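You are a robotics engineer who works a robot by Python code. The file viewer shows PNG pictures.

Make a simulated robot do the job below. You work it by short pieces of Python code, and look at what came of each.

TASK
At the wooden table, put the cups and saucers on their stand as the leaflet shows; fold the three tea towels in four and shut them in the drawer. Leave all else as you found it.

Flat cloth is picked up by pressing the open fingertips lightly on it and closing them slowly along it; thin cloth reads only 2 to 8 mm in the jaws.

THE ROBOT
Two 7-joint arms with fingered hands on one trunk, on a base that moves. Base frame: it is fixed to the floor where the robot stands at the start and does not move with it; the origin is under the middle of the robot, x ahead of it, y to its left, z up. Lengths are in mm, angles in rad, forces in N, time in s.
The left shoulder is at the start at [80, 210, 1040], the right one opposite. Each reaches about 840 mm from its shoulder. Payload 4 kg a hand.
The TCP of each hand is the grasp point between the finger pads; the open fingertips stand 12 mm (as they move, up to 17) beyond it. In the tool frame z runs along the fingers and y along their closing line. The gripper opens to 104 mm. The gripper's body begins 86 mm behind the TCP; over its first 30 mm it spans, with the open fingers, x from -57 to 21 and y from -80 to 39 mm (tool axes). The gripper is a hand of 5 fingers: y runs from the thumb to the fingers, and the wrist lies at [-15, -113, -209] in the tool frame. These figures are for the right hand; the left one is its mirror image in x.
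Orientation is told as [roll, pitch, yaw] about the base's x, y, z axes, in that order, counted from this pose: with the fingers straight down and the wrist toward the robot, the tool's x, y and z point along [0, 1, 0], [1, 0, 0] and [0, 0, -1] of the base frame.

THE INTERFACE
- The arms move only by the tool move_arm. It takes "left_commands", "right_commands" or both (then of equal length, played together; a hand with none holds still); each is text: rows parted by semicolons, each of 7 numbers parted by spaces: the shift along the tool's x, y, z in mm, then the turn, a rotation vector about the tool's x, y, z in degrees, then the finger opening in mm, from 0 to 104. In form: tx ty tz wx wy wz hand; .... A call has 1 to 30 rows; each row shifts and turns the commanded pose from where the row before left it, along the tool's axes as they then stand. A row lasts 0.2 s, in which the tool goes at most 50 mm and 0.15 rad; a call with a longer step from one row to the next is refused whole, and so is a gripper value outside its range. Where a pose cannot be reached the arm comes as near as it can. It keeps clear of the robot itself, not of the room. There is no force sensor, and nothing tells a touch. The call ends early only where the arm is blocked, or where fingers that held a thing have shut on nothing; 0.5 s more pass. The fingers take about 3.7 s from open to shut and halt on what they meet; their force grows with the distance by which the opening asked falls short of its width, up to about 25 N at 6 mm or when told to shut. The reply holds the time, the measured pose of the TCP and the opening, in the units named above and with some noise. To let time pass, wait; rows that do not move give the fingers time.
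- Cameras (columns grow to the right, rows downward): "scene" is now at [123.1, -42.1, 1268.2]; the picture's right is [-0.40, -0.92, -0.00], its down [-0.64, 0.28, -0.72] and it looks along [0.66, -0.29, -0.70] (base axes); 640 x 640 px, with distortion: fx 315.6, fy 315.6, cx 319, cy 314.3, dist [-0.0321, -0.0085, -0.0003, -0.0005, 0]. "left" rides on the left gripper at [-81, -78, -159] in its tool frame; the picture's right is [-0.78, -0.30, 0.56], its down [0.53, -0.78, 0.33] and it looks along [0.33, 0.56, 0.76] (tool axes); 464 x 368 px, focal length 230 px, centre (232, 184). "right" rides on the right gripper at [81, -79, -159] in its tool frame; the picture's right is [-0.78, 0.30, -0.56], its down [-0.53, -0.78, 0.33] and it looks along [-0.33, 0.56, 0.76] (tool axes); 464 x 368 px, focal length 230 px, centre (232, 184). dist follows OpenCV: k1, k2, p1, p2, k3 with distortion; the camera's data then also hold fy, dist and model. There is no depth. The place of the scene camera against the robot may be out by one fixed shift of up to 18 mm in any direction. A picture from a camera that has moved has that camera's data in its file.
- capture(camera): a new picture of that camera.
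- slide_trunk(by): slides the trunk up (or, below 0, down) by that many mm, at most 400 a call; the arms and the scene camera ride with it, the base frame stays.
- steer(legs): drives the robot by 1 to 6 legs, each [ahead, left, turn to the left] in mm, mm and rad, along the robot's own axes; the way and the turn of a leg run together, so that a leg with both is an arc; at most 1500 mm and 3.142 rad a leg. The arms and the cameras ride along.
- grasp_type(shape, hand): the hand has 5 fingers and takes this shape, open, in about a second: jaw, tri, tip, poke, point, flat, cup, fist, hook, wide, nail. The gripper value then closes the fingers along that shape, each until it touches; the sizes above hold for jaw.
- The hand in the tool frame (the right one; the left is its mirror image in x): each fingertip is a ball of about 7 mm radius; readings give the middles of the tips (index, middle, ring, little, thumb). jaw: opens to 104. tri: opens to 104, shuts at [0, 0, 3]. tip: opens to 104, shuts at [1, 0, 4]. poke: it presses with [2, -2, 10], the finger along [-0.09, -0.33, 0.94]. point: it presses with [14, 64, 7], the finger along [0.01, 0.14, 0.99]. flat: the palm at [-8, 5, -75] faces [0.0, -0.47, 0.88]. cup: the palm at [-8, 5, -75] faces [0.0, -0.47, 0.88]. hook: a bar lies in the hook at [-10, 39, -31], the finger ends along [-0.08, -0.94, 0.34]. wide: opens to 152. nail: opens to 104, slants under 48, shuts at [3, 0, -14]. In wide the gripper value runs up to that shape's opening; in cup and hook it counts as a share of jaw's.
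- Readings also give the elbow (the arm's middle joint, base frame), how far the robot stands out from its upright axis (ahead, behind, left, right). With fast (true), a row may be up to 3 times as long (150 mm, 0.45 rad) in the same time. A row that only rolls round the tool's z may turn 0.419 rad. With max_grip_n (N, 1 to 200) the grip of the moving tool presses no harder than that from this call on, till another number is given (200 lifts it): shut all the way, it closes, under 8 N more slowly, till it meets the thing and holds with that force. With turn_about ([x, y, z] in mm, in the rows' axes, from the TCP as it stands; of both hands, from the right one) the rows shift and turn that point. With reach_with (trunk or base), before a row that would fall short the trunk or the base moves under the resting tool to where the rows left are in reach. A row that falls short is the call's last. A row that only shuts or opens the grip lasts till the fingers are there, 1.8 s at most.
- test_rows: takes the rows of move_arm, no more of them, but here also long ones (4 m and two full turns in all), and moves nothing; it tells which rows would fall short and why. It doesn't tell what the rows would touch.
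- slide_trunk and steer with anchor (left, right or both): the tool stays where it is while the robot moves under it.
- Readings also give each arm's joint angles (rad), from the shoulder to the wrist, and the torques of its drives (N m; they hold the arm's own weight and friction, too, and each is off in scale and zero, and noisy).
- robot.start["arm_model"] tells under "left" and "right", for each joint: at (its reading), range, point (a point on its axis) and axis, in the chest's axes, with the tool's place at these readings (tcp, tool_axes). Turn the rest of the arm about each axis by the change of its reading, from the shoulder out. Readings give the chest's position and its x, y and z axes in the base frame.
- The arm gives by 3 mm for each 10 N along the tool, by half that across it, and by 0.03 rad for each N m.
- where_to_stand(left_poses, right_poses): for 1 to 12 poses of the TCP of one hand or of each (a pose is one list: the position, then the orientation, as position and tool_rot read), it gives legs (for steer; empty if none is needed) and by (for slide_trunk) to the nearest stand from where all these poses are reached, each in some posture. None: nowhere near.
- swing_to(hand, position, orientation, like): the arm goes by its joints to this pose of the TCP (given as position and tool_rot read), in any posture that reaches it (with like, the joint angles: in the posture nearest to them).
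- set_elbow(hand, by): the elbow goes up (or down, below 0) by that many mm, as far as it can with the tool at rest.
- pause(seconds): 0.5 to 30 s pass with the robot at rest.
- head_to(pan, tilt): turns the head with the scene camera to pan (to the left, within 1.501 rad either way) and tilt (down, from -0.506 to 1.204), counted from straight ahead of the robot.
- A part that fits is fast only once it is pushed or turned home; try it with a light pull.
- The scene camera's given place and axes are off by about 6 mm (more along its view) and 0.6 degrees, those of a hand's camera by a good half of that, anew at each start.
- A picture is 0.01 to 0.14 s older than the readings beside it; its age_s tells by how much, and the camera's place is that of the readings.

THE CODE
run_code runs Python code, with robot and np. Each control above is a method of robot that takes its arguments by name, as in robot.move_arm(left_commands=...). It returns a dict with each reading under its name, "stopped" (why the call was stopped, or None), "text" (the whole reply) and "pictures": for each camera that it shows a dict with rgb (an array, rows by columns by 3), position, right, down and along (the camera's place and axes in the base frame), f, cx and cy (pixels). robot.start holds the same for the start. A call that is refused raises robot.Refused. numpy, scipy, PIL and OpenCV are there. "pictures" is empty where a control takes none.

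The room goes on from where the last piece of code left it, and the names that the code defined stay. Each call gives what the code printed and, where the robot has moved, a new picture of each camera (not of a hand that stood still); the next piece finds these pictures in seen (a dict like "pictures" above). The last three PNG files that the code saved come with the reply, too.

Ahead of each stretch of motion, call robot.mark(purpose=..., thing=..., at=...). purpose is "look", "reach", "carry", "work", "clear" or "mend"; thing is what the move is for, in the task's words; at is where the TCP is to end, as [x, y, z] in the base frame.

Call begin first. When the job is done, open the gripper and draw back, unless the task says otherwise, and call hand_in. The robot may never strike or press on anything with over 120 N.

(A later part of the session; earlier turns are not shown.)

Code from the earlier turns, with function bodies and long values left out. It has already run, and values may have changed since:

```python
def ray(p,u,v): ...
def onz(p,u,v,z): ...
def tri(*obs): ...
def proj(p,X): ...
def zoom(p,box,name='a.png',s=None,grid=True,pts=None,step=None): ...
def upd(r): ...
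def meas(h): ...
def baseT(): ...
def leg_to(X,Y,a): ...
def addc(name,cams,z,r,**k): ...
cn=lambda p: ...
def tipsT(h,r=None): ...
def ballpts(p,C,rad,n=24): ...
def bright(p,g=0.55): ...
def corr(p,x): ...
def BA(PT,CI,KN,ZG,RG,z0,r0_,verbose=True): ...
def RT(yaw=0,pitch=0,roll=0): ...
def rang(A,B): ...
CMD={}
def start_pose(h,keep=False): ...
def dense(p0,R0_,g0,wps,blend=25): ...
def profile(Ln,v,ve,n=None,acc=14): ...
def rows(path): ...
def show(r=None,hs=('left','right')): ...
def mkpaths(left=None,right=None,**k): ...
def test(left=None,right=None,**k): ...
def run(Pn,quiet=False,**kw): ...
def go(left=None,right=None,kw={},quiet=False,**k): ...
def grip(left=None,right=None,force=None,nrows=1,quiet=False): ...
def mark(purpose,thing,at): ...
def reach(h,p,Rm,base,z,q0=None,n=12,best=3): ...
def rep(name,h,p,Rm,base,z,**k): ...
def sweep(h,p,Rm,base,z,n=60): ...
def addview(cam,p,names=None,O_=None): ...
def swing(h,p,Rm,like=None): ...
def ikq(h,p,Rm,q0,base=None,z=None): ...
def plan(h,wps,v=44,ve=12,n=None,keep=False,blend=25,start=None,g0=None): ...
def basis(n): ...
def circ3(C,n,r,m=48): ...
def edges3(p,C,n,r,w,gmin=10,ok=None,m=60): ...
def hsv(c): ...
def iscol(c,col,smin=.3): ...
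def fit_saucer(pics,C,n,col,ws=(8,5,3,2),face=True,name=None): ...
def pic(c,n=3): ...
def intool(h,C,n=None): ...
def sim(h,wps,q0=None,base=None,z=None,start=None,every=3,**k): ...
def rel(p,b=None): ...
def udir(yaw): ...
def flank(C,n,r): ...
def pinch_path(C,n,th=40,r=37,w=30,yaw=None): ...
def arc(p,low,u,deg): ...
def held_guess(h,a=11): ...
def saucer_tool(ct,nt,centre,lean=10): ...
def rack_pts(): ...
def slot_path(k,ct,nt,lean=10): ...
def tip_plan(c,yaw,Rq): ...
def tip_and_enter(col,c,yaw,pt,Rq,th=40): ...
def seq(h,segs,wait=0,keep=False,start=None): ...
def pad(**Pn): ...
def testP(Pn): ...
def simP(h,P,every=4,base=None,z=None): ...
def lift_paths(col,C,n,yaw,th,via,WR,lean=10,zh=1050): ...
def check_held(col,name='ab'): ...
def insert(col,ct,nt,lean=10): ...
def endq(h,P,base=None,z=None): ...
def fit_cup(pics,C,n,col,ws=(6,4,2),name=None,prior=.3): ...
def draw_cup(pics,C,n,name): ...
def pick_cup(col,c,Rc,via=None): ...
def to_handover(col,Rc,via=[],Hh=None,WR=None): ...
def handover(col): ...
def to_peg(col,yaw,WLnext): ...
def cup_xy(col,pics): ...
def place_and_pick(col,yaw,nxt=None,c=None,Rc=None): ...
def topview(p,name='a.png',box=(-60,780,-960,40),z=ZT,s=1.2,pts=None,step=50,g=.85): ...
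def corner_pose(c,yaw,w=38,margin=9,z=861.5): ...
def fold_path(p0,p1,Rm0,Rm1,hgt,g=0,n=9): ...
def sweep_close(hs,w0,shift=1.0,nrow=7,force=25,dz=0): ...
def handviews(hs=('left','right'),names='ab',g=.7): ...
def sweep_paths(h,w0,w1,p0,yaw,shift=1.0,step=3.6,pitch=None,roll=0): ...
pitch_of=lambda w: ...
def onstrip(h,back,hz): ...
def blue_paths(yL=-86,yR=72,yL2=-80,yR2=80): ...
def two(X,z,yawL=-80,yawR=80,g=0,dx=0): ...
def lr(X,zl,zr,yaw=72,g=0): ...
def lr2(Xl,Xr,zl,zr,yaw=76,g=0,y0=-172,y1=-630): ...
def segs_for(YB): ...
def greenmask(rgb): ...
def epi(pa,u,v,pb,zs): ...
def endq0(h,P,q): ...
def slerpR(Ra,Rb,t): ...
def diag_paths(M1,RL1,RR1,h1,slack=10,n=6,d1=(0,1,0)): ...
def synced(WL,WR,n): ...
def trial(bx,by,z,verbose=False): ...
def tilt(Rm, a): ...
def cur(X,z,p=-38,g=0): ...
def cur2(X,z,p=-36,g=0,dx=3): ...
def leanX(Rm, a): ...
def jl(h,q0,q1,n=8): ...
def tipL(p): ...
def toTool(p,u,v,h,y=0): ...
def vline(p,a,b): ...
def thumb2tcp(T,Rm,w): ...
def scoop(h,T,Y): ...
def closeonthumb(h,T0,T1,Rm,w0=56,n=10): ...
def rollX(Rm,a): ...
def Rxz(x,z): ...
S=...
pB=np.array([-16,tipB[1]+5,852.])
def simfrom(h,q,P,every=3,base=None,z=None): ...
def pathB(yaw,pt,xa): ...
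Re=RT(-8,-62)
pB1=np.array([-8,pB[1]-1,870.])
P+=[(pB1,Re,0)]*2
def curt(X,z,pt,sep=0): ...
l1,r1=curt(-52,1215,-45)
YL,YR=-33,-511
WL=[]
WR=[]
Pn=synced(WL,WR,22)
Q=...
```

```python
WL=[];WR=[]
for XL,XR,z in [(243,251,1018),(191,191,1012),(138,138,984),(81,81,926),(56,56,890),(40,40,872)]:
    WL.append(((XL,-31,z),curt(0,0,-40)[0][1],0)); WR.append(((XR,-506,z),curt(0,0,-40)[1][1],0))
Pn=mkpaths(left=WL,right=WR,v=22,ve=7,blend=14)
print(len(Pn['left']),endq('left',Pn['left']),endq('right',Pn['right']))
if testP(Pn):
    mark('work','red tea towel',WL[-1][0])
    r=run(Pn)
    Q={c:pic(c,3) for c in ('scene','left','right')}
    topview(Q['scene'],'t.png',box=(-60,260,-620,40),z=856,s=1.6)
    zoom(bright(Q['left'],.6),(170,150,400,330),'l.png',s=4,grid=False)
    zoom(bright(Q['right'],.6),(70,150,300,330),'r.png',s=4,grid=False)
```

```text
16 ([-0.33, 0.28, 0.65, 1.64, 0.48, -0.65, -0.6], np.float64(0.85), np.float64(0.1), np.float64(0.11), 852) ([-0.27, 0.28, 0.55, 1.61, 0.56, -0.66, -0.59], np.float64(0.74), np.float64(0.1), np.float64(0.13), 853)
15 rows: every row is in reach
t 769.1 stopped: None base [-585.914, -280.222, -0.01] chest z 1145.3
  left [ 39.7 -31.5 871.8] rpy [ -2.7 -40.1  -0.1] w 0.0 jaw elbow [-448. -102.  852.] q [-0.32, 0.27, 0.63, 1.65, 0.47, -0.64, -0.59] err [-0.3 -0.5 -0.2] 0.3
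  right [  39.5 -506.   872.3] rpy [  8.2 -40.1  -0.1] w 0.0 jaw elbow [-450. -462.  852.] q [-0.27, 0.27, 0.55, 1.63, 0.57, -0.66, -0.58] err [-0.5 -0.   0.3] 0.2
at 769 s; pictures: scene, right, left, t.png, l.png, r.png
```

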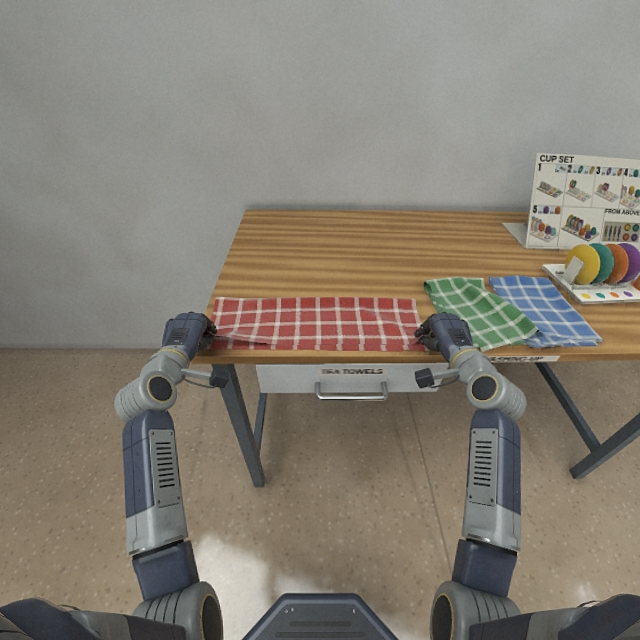

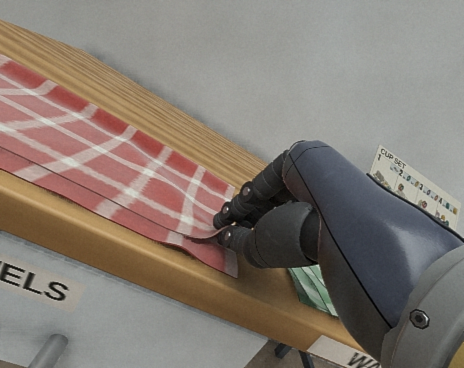

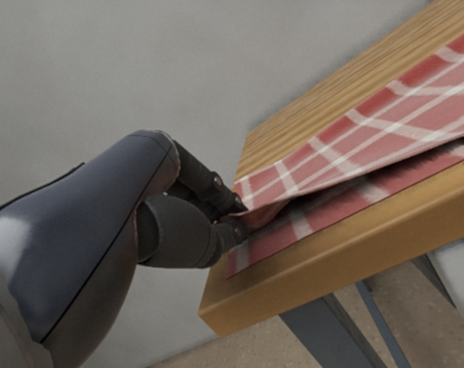

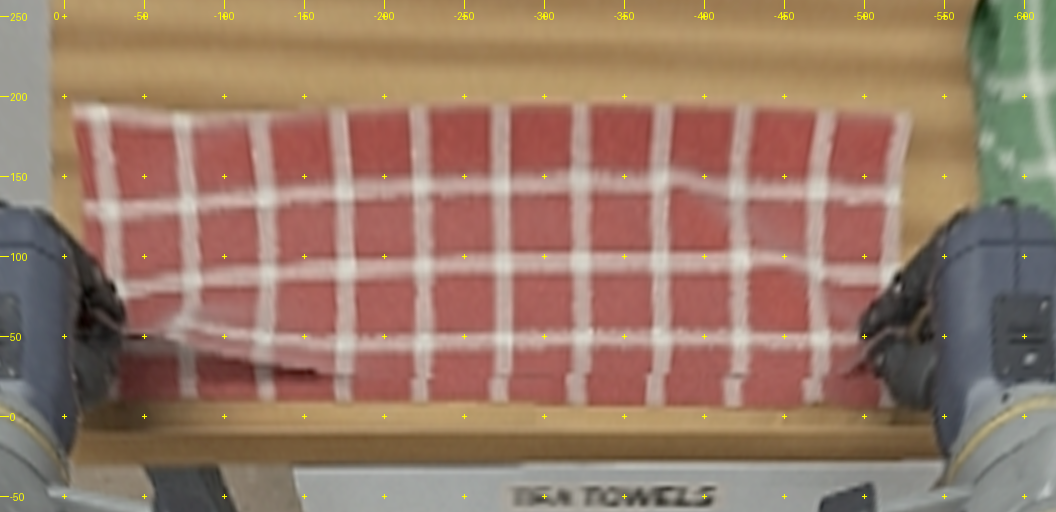

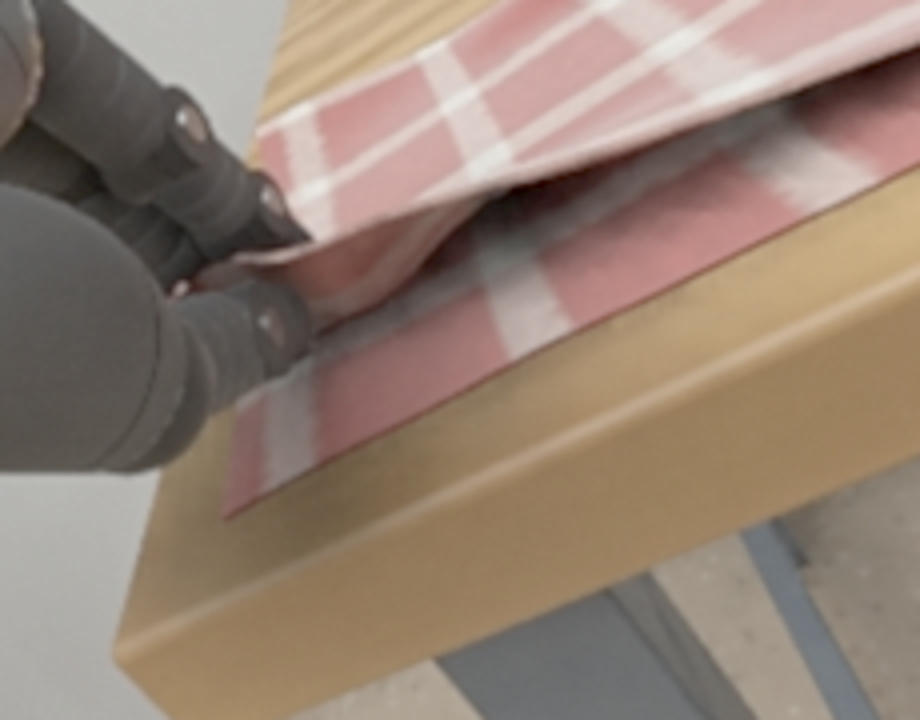

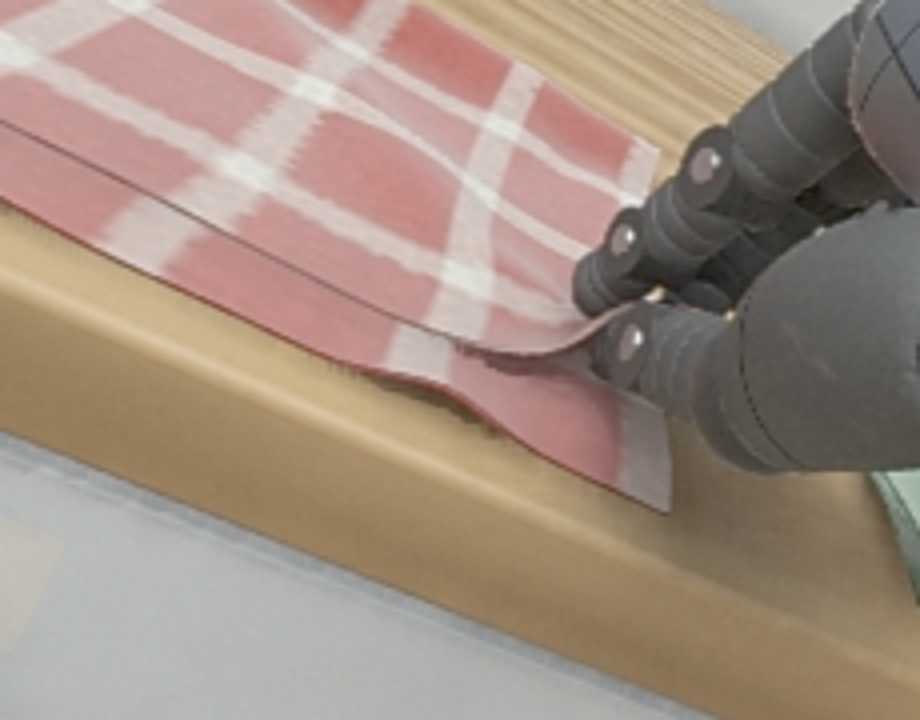

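```python
RL,RR=CMD['left'][1],CMD['right'][1]
def rel(h,Rm,p,side):
    p=np.array(p,float)
    return seq(h,[([(p,Rm,0)],dict(v=8,ve=5)),(4,24),([(p+[-32,side*10,4],Rm,24),(p+[-70,side*14,45],Rm,30)],dict(v=22,ve=8,blend=12))])
Pn=pad(left=rel('left',RL,(28,-31,872),1),right=rel('right',RR,(23,-505,872),-1))
mark('clear','red tea towel',(-42,-17,917))
print(endq('left',Pn['left']),endq('right',Pn['right']))
r=run(Pn)
Q={c:pic(c,3) for c in ('scene','left','right')}
topview(Q['scene'],'t.png',box=(-60,320,-1000,40),z=856,s=1.15)
```

```text
([-0.32, 0.08, 0.67, 2.0, 0.5, -0.82, -0.46], np.float64(0.57), np.float64(0.1), np.float64(0.07), 845) ([-0.28, 0.07, 0.58, 1.99, 0.57, -0.82, -0.44], np.float64(0.58), np.float64(0.1), np.float64(0.07), 846)
t 772.8 stopped: None base [-585.914, -280.222, -0.01] chest z 1145.2
  left [-41.8 -17.1 917. ] rpy [ -3.3 -40.    0.4] w 30.8 jaw elbow [-502.  -84.  845.] q [-0.31, 0.08, 0.66, 2.0, 0.5, -0.82, -0.45] err [ 0.2 -0.1 -0. ] 0.3
  right [ -47.  -518.5  917.6] rpy [  8.1 -39.9  -0.1] w 32.4 jaw elbow [-510. -478.  845.] q [-0.26, 0.06, 0.57, 2.0, 0.57, -0.83, -0.43] err [-0.   0.5  0.6] 0.2
at 773 s; pictures: scene, right, left, t.png
```

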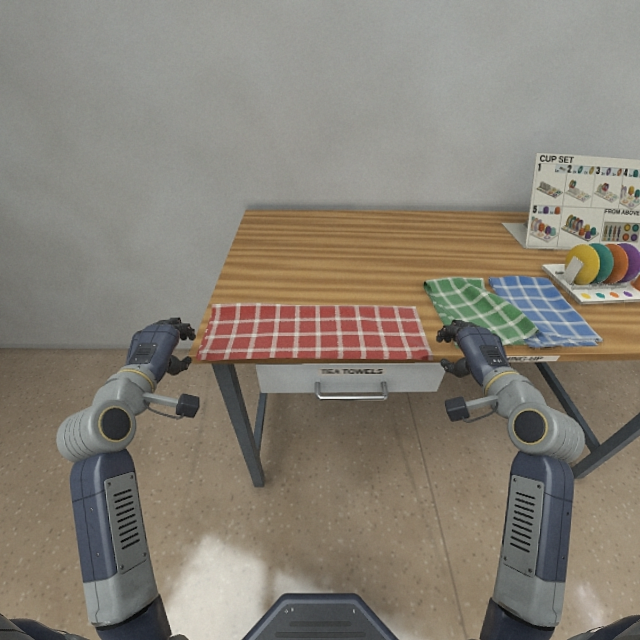

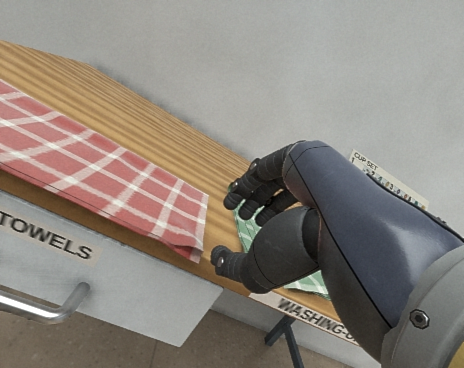

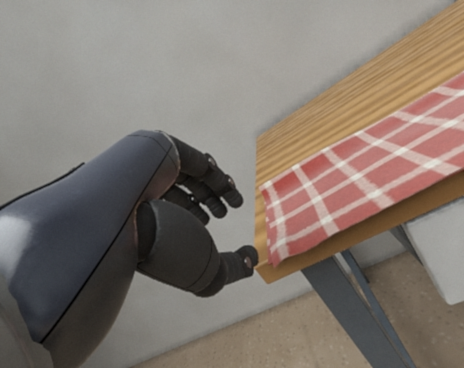

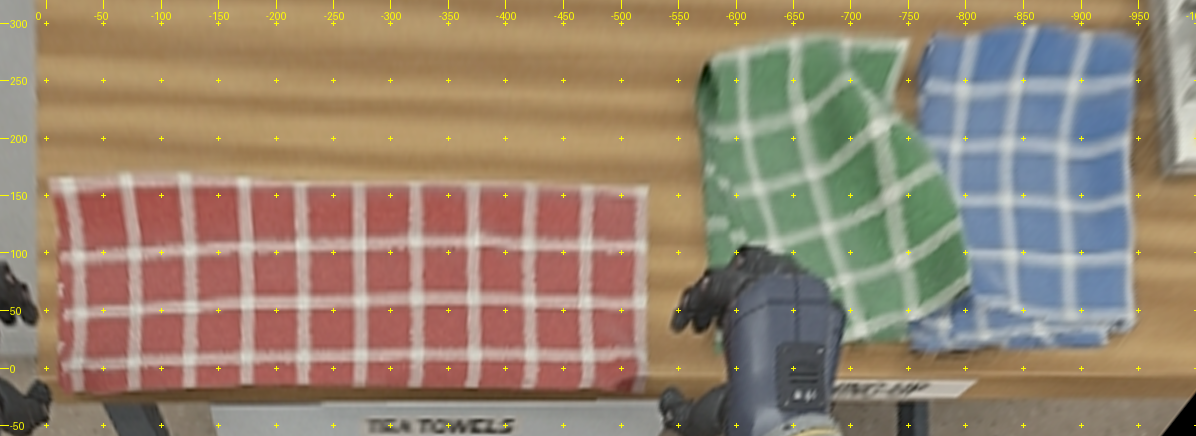

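```python
S,R_,L_=Q['scene'],Q['right'],Q['left']
zoom(bright(S,.8),(300,365,400,410),'s.png',s=10,step=10)
zoom(bright(R_,.7),(0,250,230,368),'r.png',s=5,step=20)
```

```text
at 773 s; pictures: s.png, r.png
```

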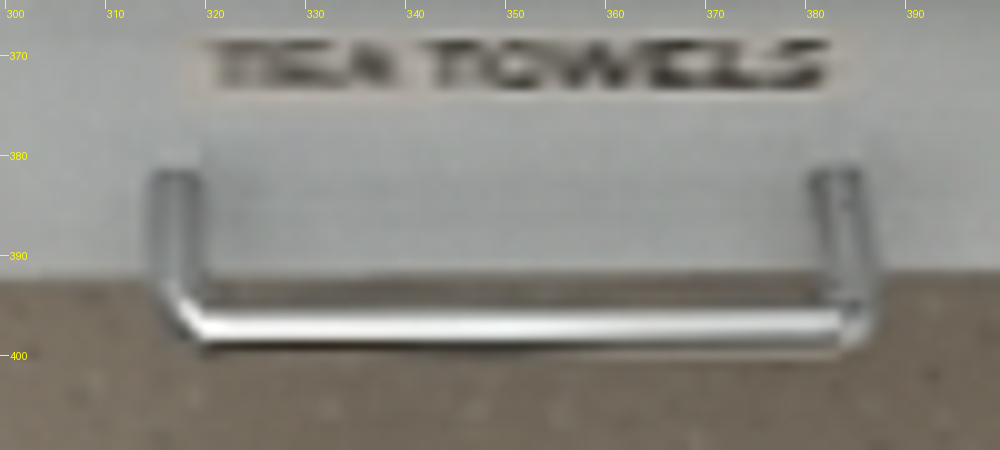

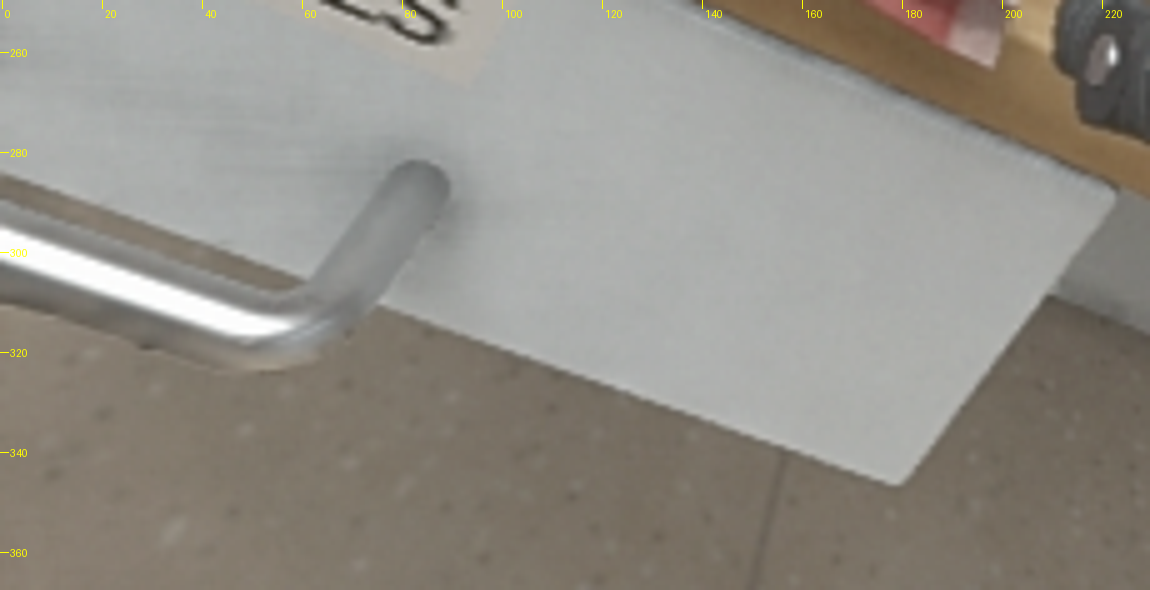

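```python
o1,n1=vline(R_,(0,300),(40,315)); o2,n2=vline(S,(323,397.4),(381,397.4))
for Y in (-390,-350):
    A=np.array([[n1[0],n1[2]],[n2[0],n2[2]]]); b=np.array([n1@o1-n1[1]*Y,n2@o2-n2[1]*Y]); print('bar',Y,np.linalg.solve(A,b))
print('post R',tri((R_,83.5,286.5),(S,383,383)))
print('front corner',tri((R_,179.5,347),(S,436.5,391.5)))
for u,v in [(317,383),(383,383)]:
    o,d=ray(S,u,v); print((o+d*(0-o[0])/d[0]).round())
# drawer body seen by the left camera
zoom(bright(L_,.7),(340,170,464,330),'l.png',s=6,step=20)
```

```text
bar -390 [-32.7 732.9]
bar -350 [-95.7 828.2]
post R (array([  -0.6, -431.9,  746.7]), [0.8, 0.8])
front corner (array([  -9.6, -566.4,  722.2]), [0.2, 0.2])
[  -0. -272.  745.]
[  -0. -432.  745.]
at 773 s; pictures: l.png
```

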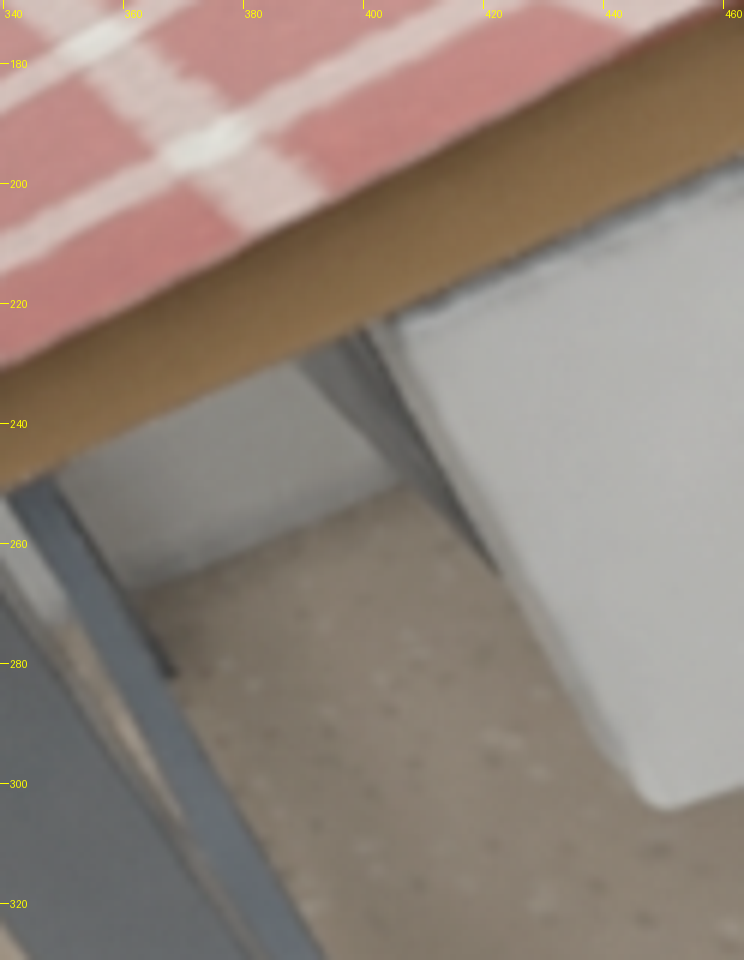

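```python
print(onz(S,350,397.4,747).round(1), onz(R_,20,307.5,747).round(1))
Rd=RT(0,-35); bar=np.array([-41,-338,747.]); pH=bar+Rd[:,2]*6
for base,zc in [((-520,-660,0),1260),((-540,-620,0),1280),((-560,-600,0),1280)]:
    base=np.array(base,float); b0=baseT(); d=np.array([base[0]-b0[0],base[1]-b0[1],zc-1145])
    st=(meas('left')[0]+d,meas('left')[1])
    P=plan('left',[(pH-Rd[:,2]*70,Rd,34),(pH,Rd,34),(pH+[-340,0,0],Rd,0)],start=st)
    print(base,zc); simP('left',P,every=3,base=base,z=zc)
```

```text
[ -41.9 -348.6  747. ] [ -42.5 -397.2  747. ]
[-520. -660.    0.] 1260
   l 2 [  -8. -378.  958.] q [-0.32, -0.15, 0.65, 1.91, 0.71, -0.58, -0.59] el [-503. -441.  965.] m 0.66 
   l 5 [ -60. -348.  840.] q [-0.54, -0.42, 0.74, 1.66, 1.49, -0.23, -1.26] el [-565. -390.  992.] m 0.73 
   l 8 [ -55. -338.  743.] q [-0.29, -0.21, 0.68, 1.25, 2.0, -0.44, -2.03] el [-518. -438.  969.] m 0.86 
   l 11 [-184. -338.  742.] q [-0.04, -0.55, 0.47, 1.4, 2.31, -0.59, -2.28] el [-614. -451. 1013.] m 0.55 
   l 14 [-313. -338.  742.] q [0.11, -0.79, 0.5, 1.38, 2.41, -0.9, -2.41] el [-665. -484. 1061.] m 0.36 
   l 17 [-378. -338.  742.] q [0.14, -0.88, 0.56, 1.29, 2.45, -1.08, -2.47] el [-679. -493. 1081.] m 0.28 
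[-540. -620.    0.] 1280
   l 2 [ -20. -351.  977.] q [-0.35, -0.13, 0.63, 1.9, 0.63, -0.55, -0.52] el [-518. -400.  985.] m 0.67 
   l 5 [ -58. -342.  859.] q [-0.63, -0.38, 0.7, 1.64, 1.09, -0.12, -0.86] el [-570. -345. 1006.] m 0.77 
   l 8 [ -47. -338.  751.] q [-1.43, -0.52, 0.92, 1.18, 1.15, 0.4, -0.52] el [-500. -253. 1025.] m 0.44 
   l 11 [-153. -338.  742.] q [-1.11, -0.69, 0.46, 1.32, 1.15, 0.62, -0.48] el [-560. -230. 1059.] m 0.47 
   l 14 [-277. -338.  742.] q [-0.93, -0.88, 0.1, 1.36, 1.08, 0.91, -0.41] el [-609. -215. 1103.] m 0.28 
   l 17 [-366. -338.  742.] q [-0.83, -0.96, -0.11, 1.29, 1.0, 1.13, -0.34] el [-635. -217. 1124.] m 0.19 
   l 18 [-378. -338.  742.] q [-0.81, -0.97, -0.13, 1.28, 0.99, 1.16, -0.33] el [-638. -218. 1126.] m 0.18 
[-560. -600.    0.] 1280
   l 2 [ -36. -337.  971.] q [-0.36, -0.13, 0.61, 1.88, 0.59, -0.52, -0.49] el [-537. -380.  984.] m 0.69 
   l 5 [ -67. -338.  844.] q [-0.66, -0.33, 0.68, 1.58, 0.95, -0.08, -0.75] el [-577. -331. 1000.] m 0.82 
   l 8 [ -55. -338.  743.] q [-1.42, -0.4, 1.01, 1.13, 0.99, 0.35, -0.48] el [-517. -265. 1008.] m 0.44 
   l 11 [-184. -338.  742.] q [-0.96, -0.65, 0.39, 1.35, 1.05, 0.59, -0.5] el [-600. -233. 1051.] m 0.50 
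   l 14 [-313. -338.  742.] q [-0.81, -0.87, 0.05, 1.37, 1.0, 0.9, -0.42] el [-649. -214. 1100.] m 0.29 
   l 17 [-378. -338.  742.] q [-0.75, -0.94, -0.1, 1.32, 0.94, 1.07, -0.37] el [-666. -214. 1118.] m 0.21
at 773 s; pictures: none, as the robot has not moved
```

```python
bar=np.array([-42,-338,747.]); pH=bar+Rd[:,2]*6
mark('reach','drawer',pH)
r=upd(robot.slide_trunk(by=115)); CMD.clear()
r=upd(robot.steer(legs=[leg_to(-520,-660,0)])); CMD.clear(); show(r)
P=plan('left',[((-55,-360,930),Rd,34),(pH-Rd[:,2]*62,Rd,34)],v=36,ve=10,blend=40)
print(endq('left',P))
if testP({'left':P}):
    r=run({'left':P})
    Q={c:pic(c,3) for c in ('scene','left')}
    zoom(bright(Q['left'],.7),(170,130,464,368),'l.png',s=3,step=20,pts=proj(Q['left'],[[-42,y,747] for y in (-300,-338,-380,-410)]+[[0,-432,747],[0,-272,747]]).tolist())
```

```text
t 777.3 stopped: None base [-518.495, -664.058, 0.011] chest z 1259.6
  left [  24.4 -389.3 1032. ] rpy [ -3.4 -39.9   1.3] w 30.8 jaw elbow [-433. -467.  959.] q [-0.37, 0.09, 0.72, 2.0, 0.5, -0.83, -0.46] err  
  right [  26.9 -891.4 1033.2] rpy [  8.  -40.    0.9] w 32.4 jaw elbow [-435. -858.  959.] q [-0.32, 0.07, 0.64, 2.0, 0.57, -0.83, -0.44] err  
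([-0.43, -0.37, 0.7, 1.5, 1.9, -0.32, -1.76], np.float64(0.58), np.float64(0.1), np.float64(0.51), 959)
10 rows: every row is in reach
t 779.8 stopped: None base [-518.469, -664.155, 0.011] chest z 1259.9
  left [ -73.2 -338.8  793.6] rpy [  0.2 -35.1  -0.2] w 33.6 jaw elbow [-534. -252. 1056.] q [-1.19, -0.78, 0.73, 1.51, 1.31, 0.36, -0.6] err [ 0.9 -0.8  0.7] 0.2
at 780 s; pictures: scene, right, left, l.png
```

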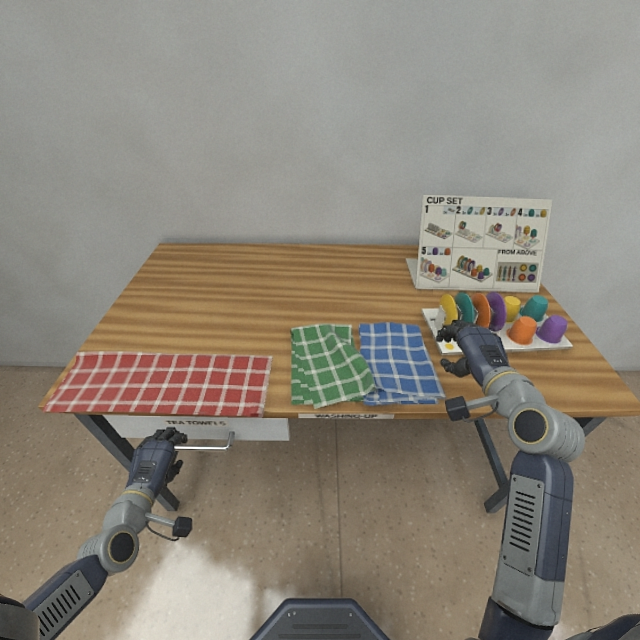

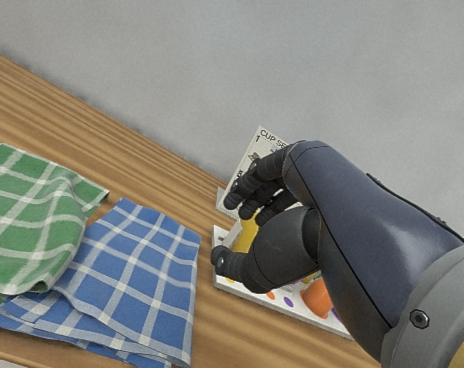

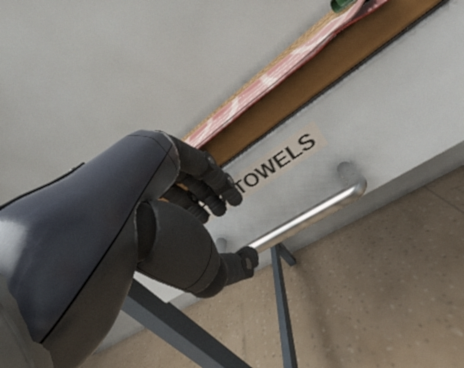

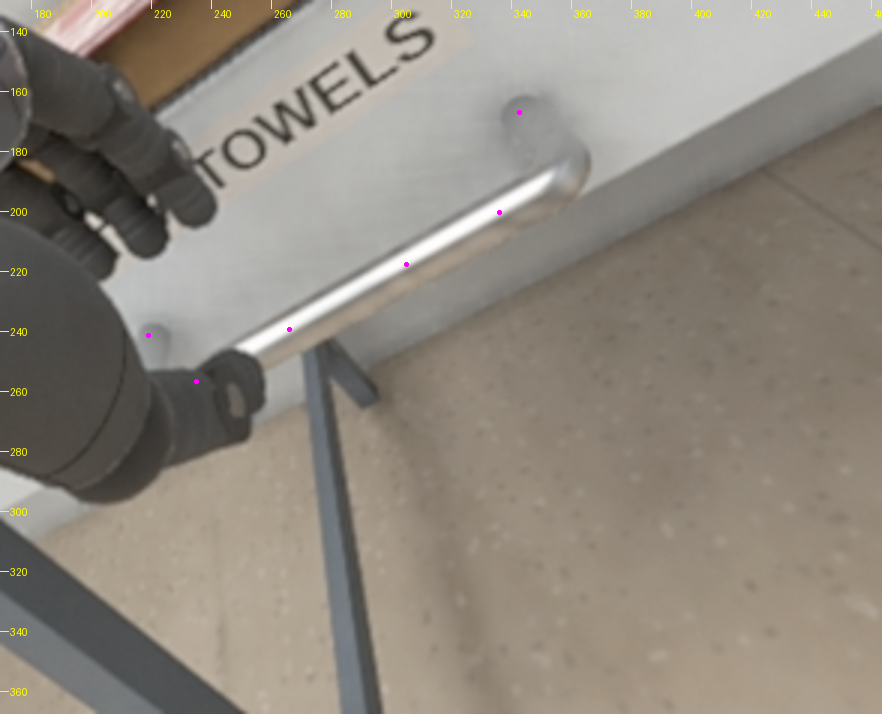

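```python
r=run({'left':plan('left',[(pH,Rd,34)],v=20,ve=7)},quiet=True); show(r,('left',))
r=grip(left=0,force=25,nrows=1)
mark('work','drawer',pH+[-300,0,0])
r=run({'left':plan('left',[(pH+[-40,0,0],Rd,0)],v=10,ve=4)})
print(r['left_fingertips'])
zoom(bright(pic('left',2),.7),(170,100,464,368),'l.png',s=3,grid=False)
```

```text
t 781.1 stopped: None base [-518.469, -664.155, 0.011] chest z 1259.9
  left [ -39.2 -338.2  741. ] rpy [  0.1 -35.   -0.2] w 33.6 jaw elbow [-479. -256. 1035.] q [-1.45, -0.68, 0.84, 1.22, 1.2, 0.46, -0.41] err [-0.7 -0.2 -1.1] 0.1
t 783.2 stopped: None base [-518.443, -664.252, 0.011] chest z 1259.8
  left [ -39.  -337.3  739.6] rpy [  1.  -34.9  -0.8] w 3.6 jaw elbow [-479. -257. 1034.] q [-1.45, -0.68, 0.84, 1.22, 1.2, 0.46, -0.43] err [-0.4  0.7 -2.5] 0.8
   tips [[-8.4, 7.5, 2.8], [10.5, 6.9, 3.5], [27.9, 10.8, 0.1], [41.6, 8.5, -11.9], [-0.8, -8.3, 2.0]]
t 784.6 stopped: None base [-518.469, -664.155, 0.011] chest z 1259.9
  left [ -77.6 -338.4  740.4] rpy [ -0.4 -34.9   0.1] w 3.4 jaw elbow [-504. -248. 1048.] q [-1.33, -0.74, 0.68, 1.29, 1.21, 0.53, -0.41] err [ 1.  -0.4 -1.7] 0.4
[[-5.5, 7.8, 3.3], [10.5, 6.9, 3.5], [27.6, 10.0, 0.5], [43.3, 9.5, -11.4], [0.2, -9.2, 2.7]]
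at 785 s; pictures: scene, left, l.png
```

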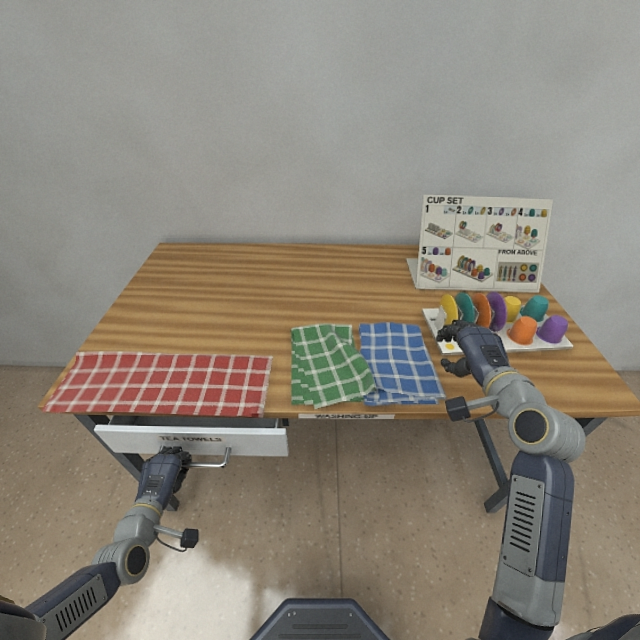

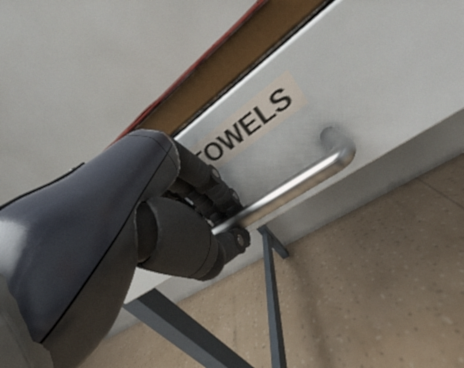

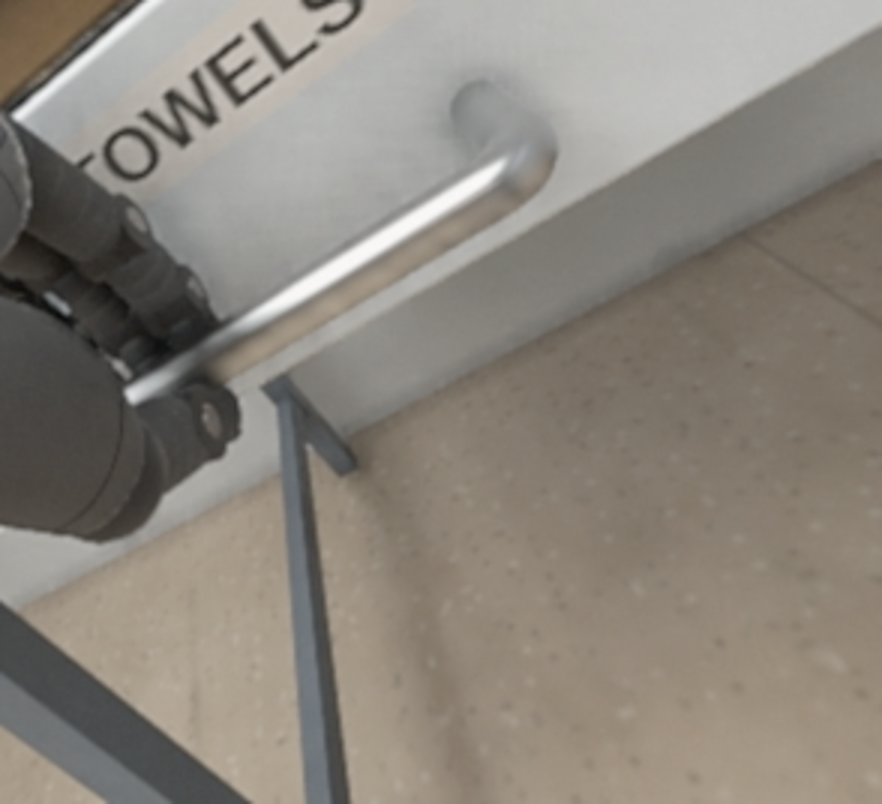

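```python
P=plan('left',[(pH+[-200,0,-1],Rd,0)],v=18,ve=6); print(endq('left',P))
if testP({'left':P}):
    r=run({'left':P},max_grip_n=14)
    print(r['left_fingertips'])
    Q={c:pic(c,3) for c in ('scene',)}
    zoom(bright(Q['scene'],.7),(0,390,320,600),'s.png',s=3,step=20)
```

```text
([-1.02, -0.96, 0.22, 1.41, 1.09, 0.86, -0.33], np.float64(0.19), np.float64(0.1), np.float64(0.06), 1051)
10 rows: every row is in reach
t 787.1 stopped: None base [-518.469, -664.155, 0.011] chest z 1259.4
  left [-238.4 -339.1  741.6] rpy [ -0.5 -34.9   0.7] w 3.0 jaw elbow [-583. -238. 1105.] q [-1.0, -0.96, 0.2, 1.42, 1.08, 0.86, -0.33] err [ 0.2 -1.1  0.5] 0.6
[[-6.5, 7.7, 4.2], [10.5, 6.9, 3.5], [27.6, 10.0, 0.5], [42.4, 8.4, -12.3], [-0.2, -11.5, 3.1]]
at 787 s; pictures: scene, left, s.png
```

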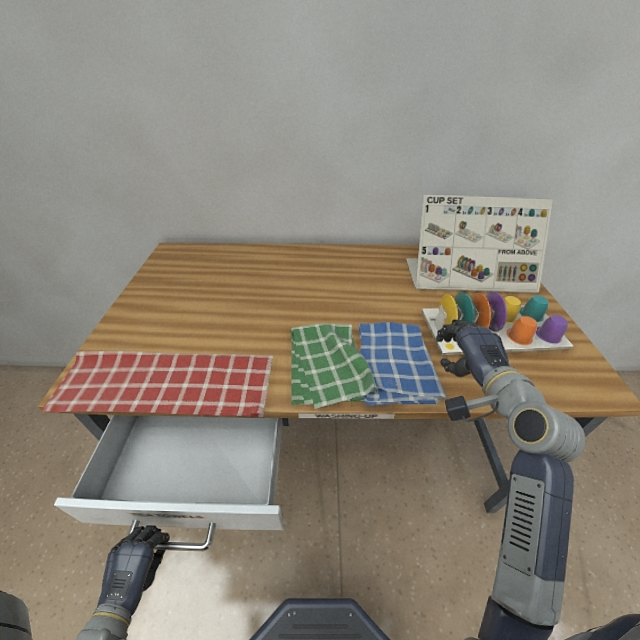

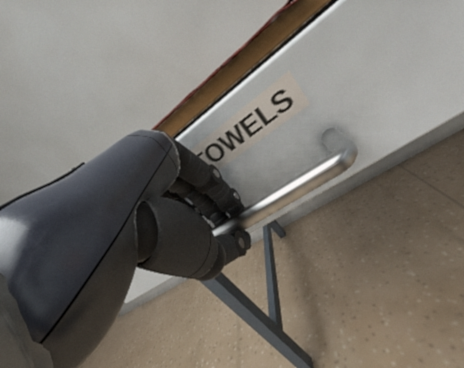

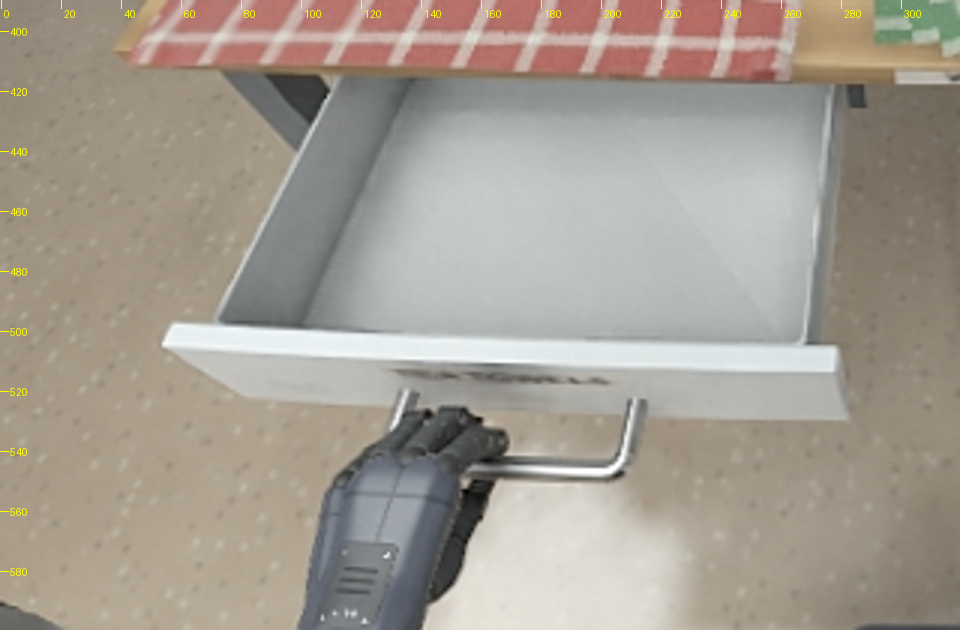

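```python
for T in (245,275):
    P=plan('left',[(pH+[-T,0,-1],Rd,0)],v=12,ve=6)
    r=run({'left':P},quiet=True); e=meas('left')[0]-CMD['left'][0]; print(T,e.round(1),r['stopped'],r['left_gripper_width'],np.round(r['left_joint angles'],2))
    if e[0]>2.5 or r['stopped'] or r['left_gripper_width']<1: break
Q={c:pic(c,3) for c in ('scene',)}
zoom(bright(Q['scene'],.7),(0,390,320,640),'s.png',s=3,step=20)
```

```text
245 [ 0.6 -1.   0.5] None 2.8 [-0.9 -1.   0.1  1.4  1.   1.  -0.3]
275 [-0.3 -0.9  0.3] None 2.8 [-0.9 -1.   0.   1.4  1.   1.1 -0.3]
at 789 s; pictures: scene, left, s.png
```

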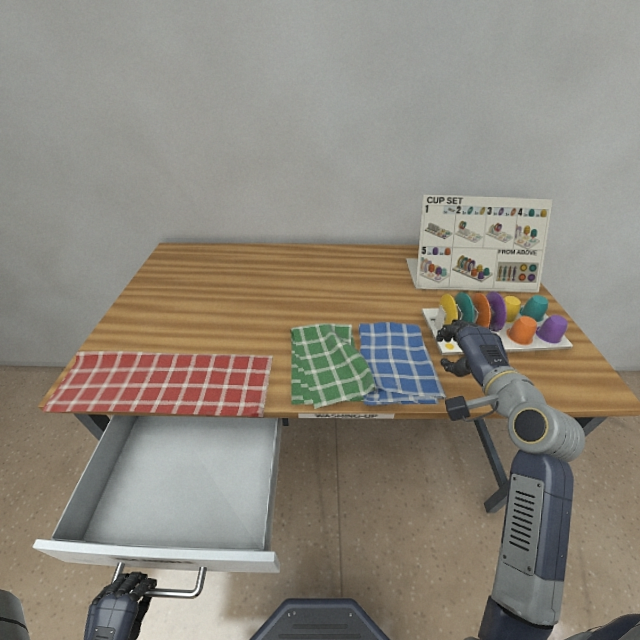

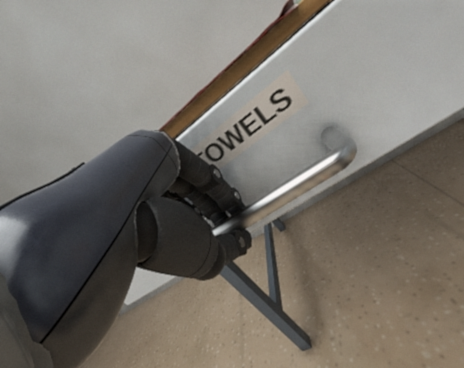

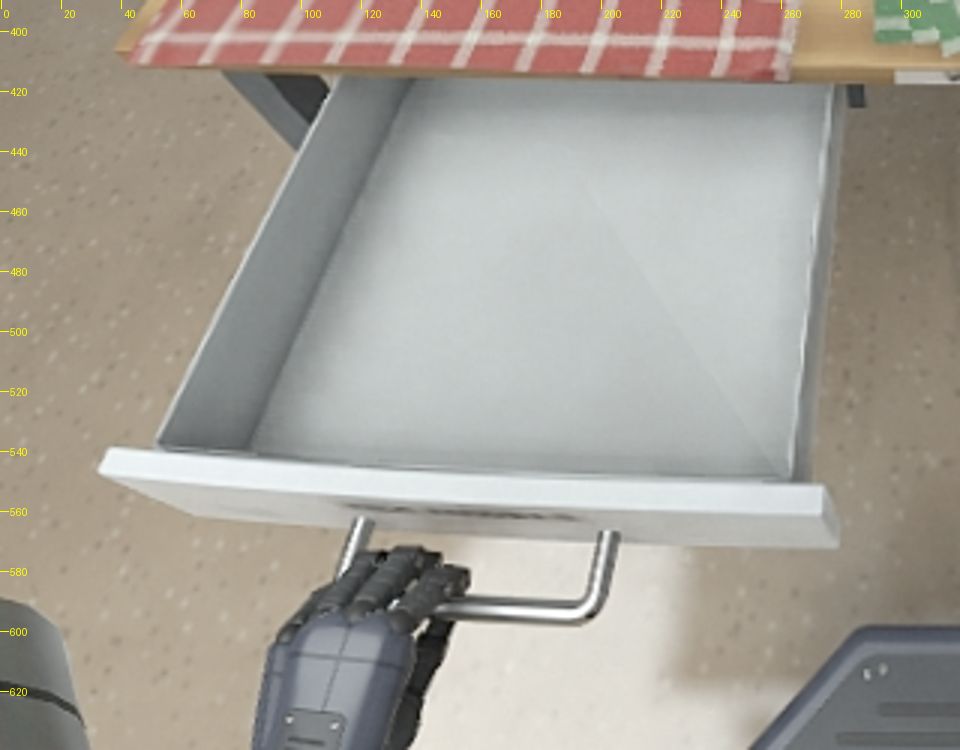

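```python
for T in (300,322,342):
    P=plan('left',[(pH+[-T,0,-1],Rd,0)],v=12,ve=6)
    r=run({'left':P},quiet=True); e=meas('left')[0]-CMD['left'][0]; print(T,e.round(1),r['stopped'],r['left_gripper_width'],np.round(r['left_joint angles'],2).tolist(),r['left_fingertips'][0])
    if e[0]>2.5 or r['stopped'] or r['left_gripper_width']<1: break
Q={c:pic(c,3) for c in ('scene',)}
zoom(bright(Q['scene'],.7),(0,390,320,640),'s.png',s=3,step=20)
```

```text
300 [ 0.2 -0.8  0.4] None 2.8 [-0.88, -1.06, -0.02, 1.34, 0.98, 1.11, -0.24] [-7.0, 8.3, 3.9]
322 [-0.  -0.7  0.1] None 3.2 [-0.86, -1.07, -0.07, 1.3, 0.96, 1.17, -0.24] [-6.2, 8.3, 3.9]
342 [ 2.7 -0.6  0.1] None 3.2 [-0.84, -1.09, -0.1, 1.28, 0.94, 1.21, -0.22] [-5.8, 9.5, 4.8]
at 792 s; pictures: scene, left, s.png
```

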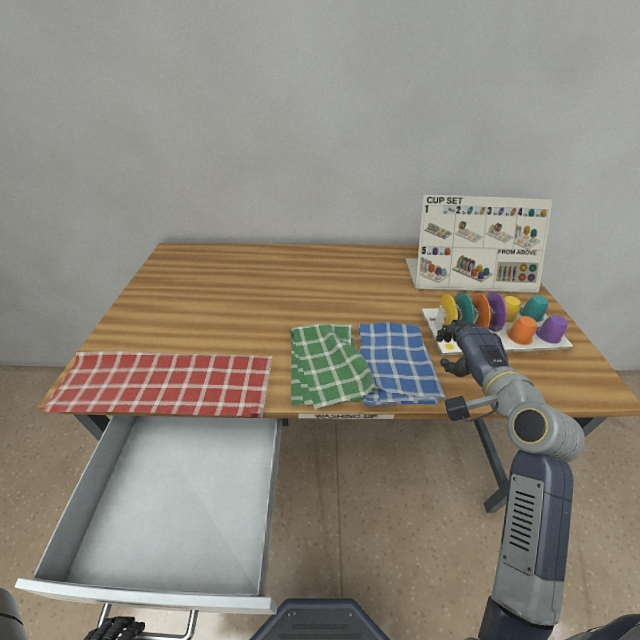

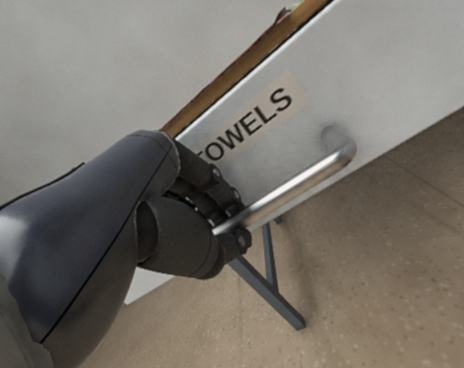

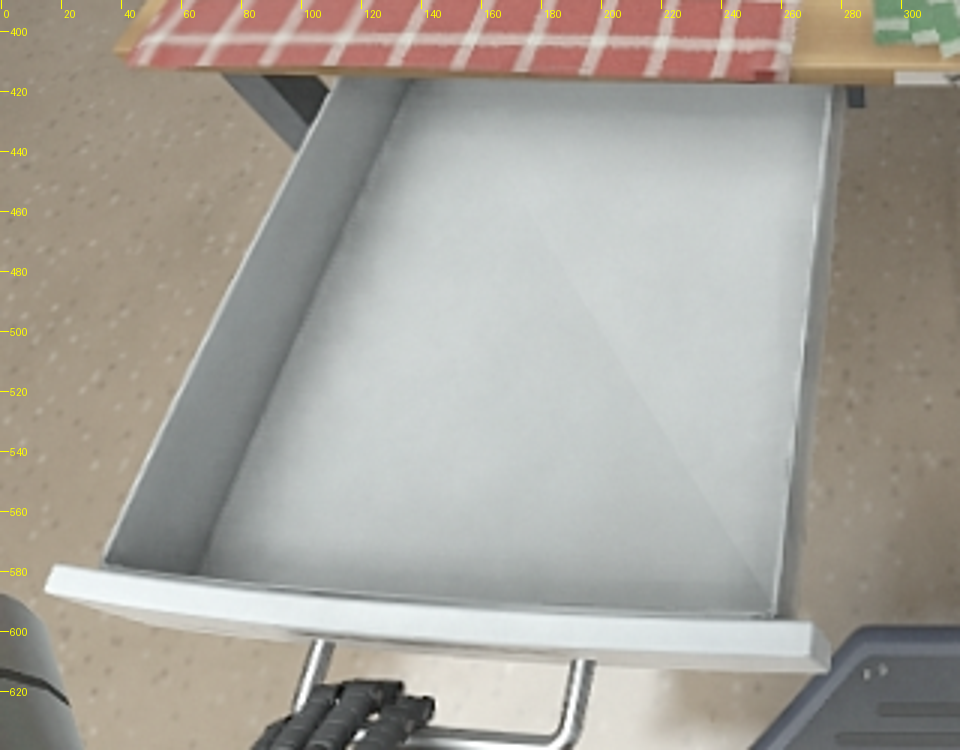

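```python
S=pic('scene',5)
def onX(p,u,v,X):
    o,d=ray(p,u,v); return o+d*(X-o[0])/d[0]
print('panel top corners',[onz(S,u,v,819).round().tolist() for u,v in [(19,577.5),(15,587),(269.5,596.5),(270,606)]])
for z in (815,805,795): print(z,'left top',[onz(S,u,v,z).round().tolist() for u,v in [(35,576),(112,416)]],'right top',[onz(S,u,v,z).round().tolist() for u,v in [(257.5,594),(275.5,418)]])
for z in (730,720,712): print(z,'left floor',[onz(S,u,v,z).round().tolist() for u,v in [(68,577),(135,418)]])
Rr=pic('right',4)
topview(S,'t.png',box=(-20,330,-1010,-530),z=862,s=2.3,step=20)
zoom(bright(Rr,.6),(0,120,240,368),'r.png',s=4,step=20)
zoom(bright(S,.7),(280,310,460,420),'s.png',s=6,step=10)
```

```text
panel top corners [[-325.0, -139.0, 819.0], [-340.0, -139.0, 819.0], [-323.0, -575.0, 819.0], [-335.0, -577.0, 819.0]]
815 left top [[-319.0, -164.0, 815.0], [-2.0, -159.0, 815.0]] right top [[-320.0, -554.0, 815.0], [2.0, -550.0, 815.0]]
805 left top [[-318.0, -157.0, 805.0], [3.0, -152.0, 805.0]] right top [[-319.0, -553.0, 805.0], [8.0, -548.0, 805.0]]
795 left top [[-317.0, -150.0, 795.0], [9.0, -145.0, 795.0]] right top [[-318.0, -551.0, 795.0], [14.0, -547.0, 795.0]]
730 left floor [[-305.0, -172.0, 730.0], [42.0, -163.0, 730.0]]
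720 left floor [[-304.0, -165.0, 720.0], [48.0, -156.0, 720.0]]
712 left floor [[-303.0, -160.0, 712.0], [52.0, -151.0, 712.0]]
at 792 s; pictures: t.png, r.png, s.png
```

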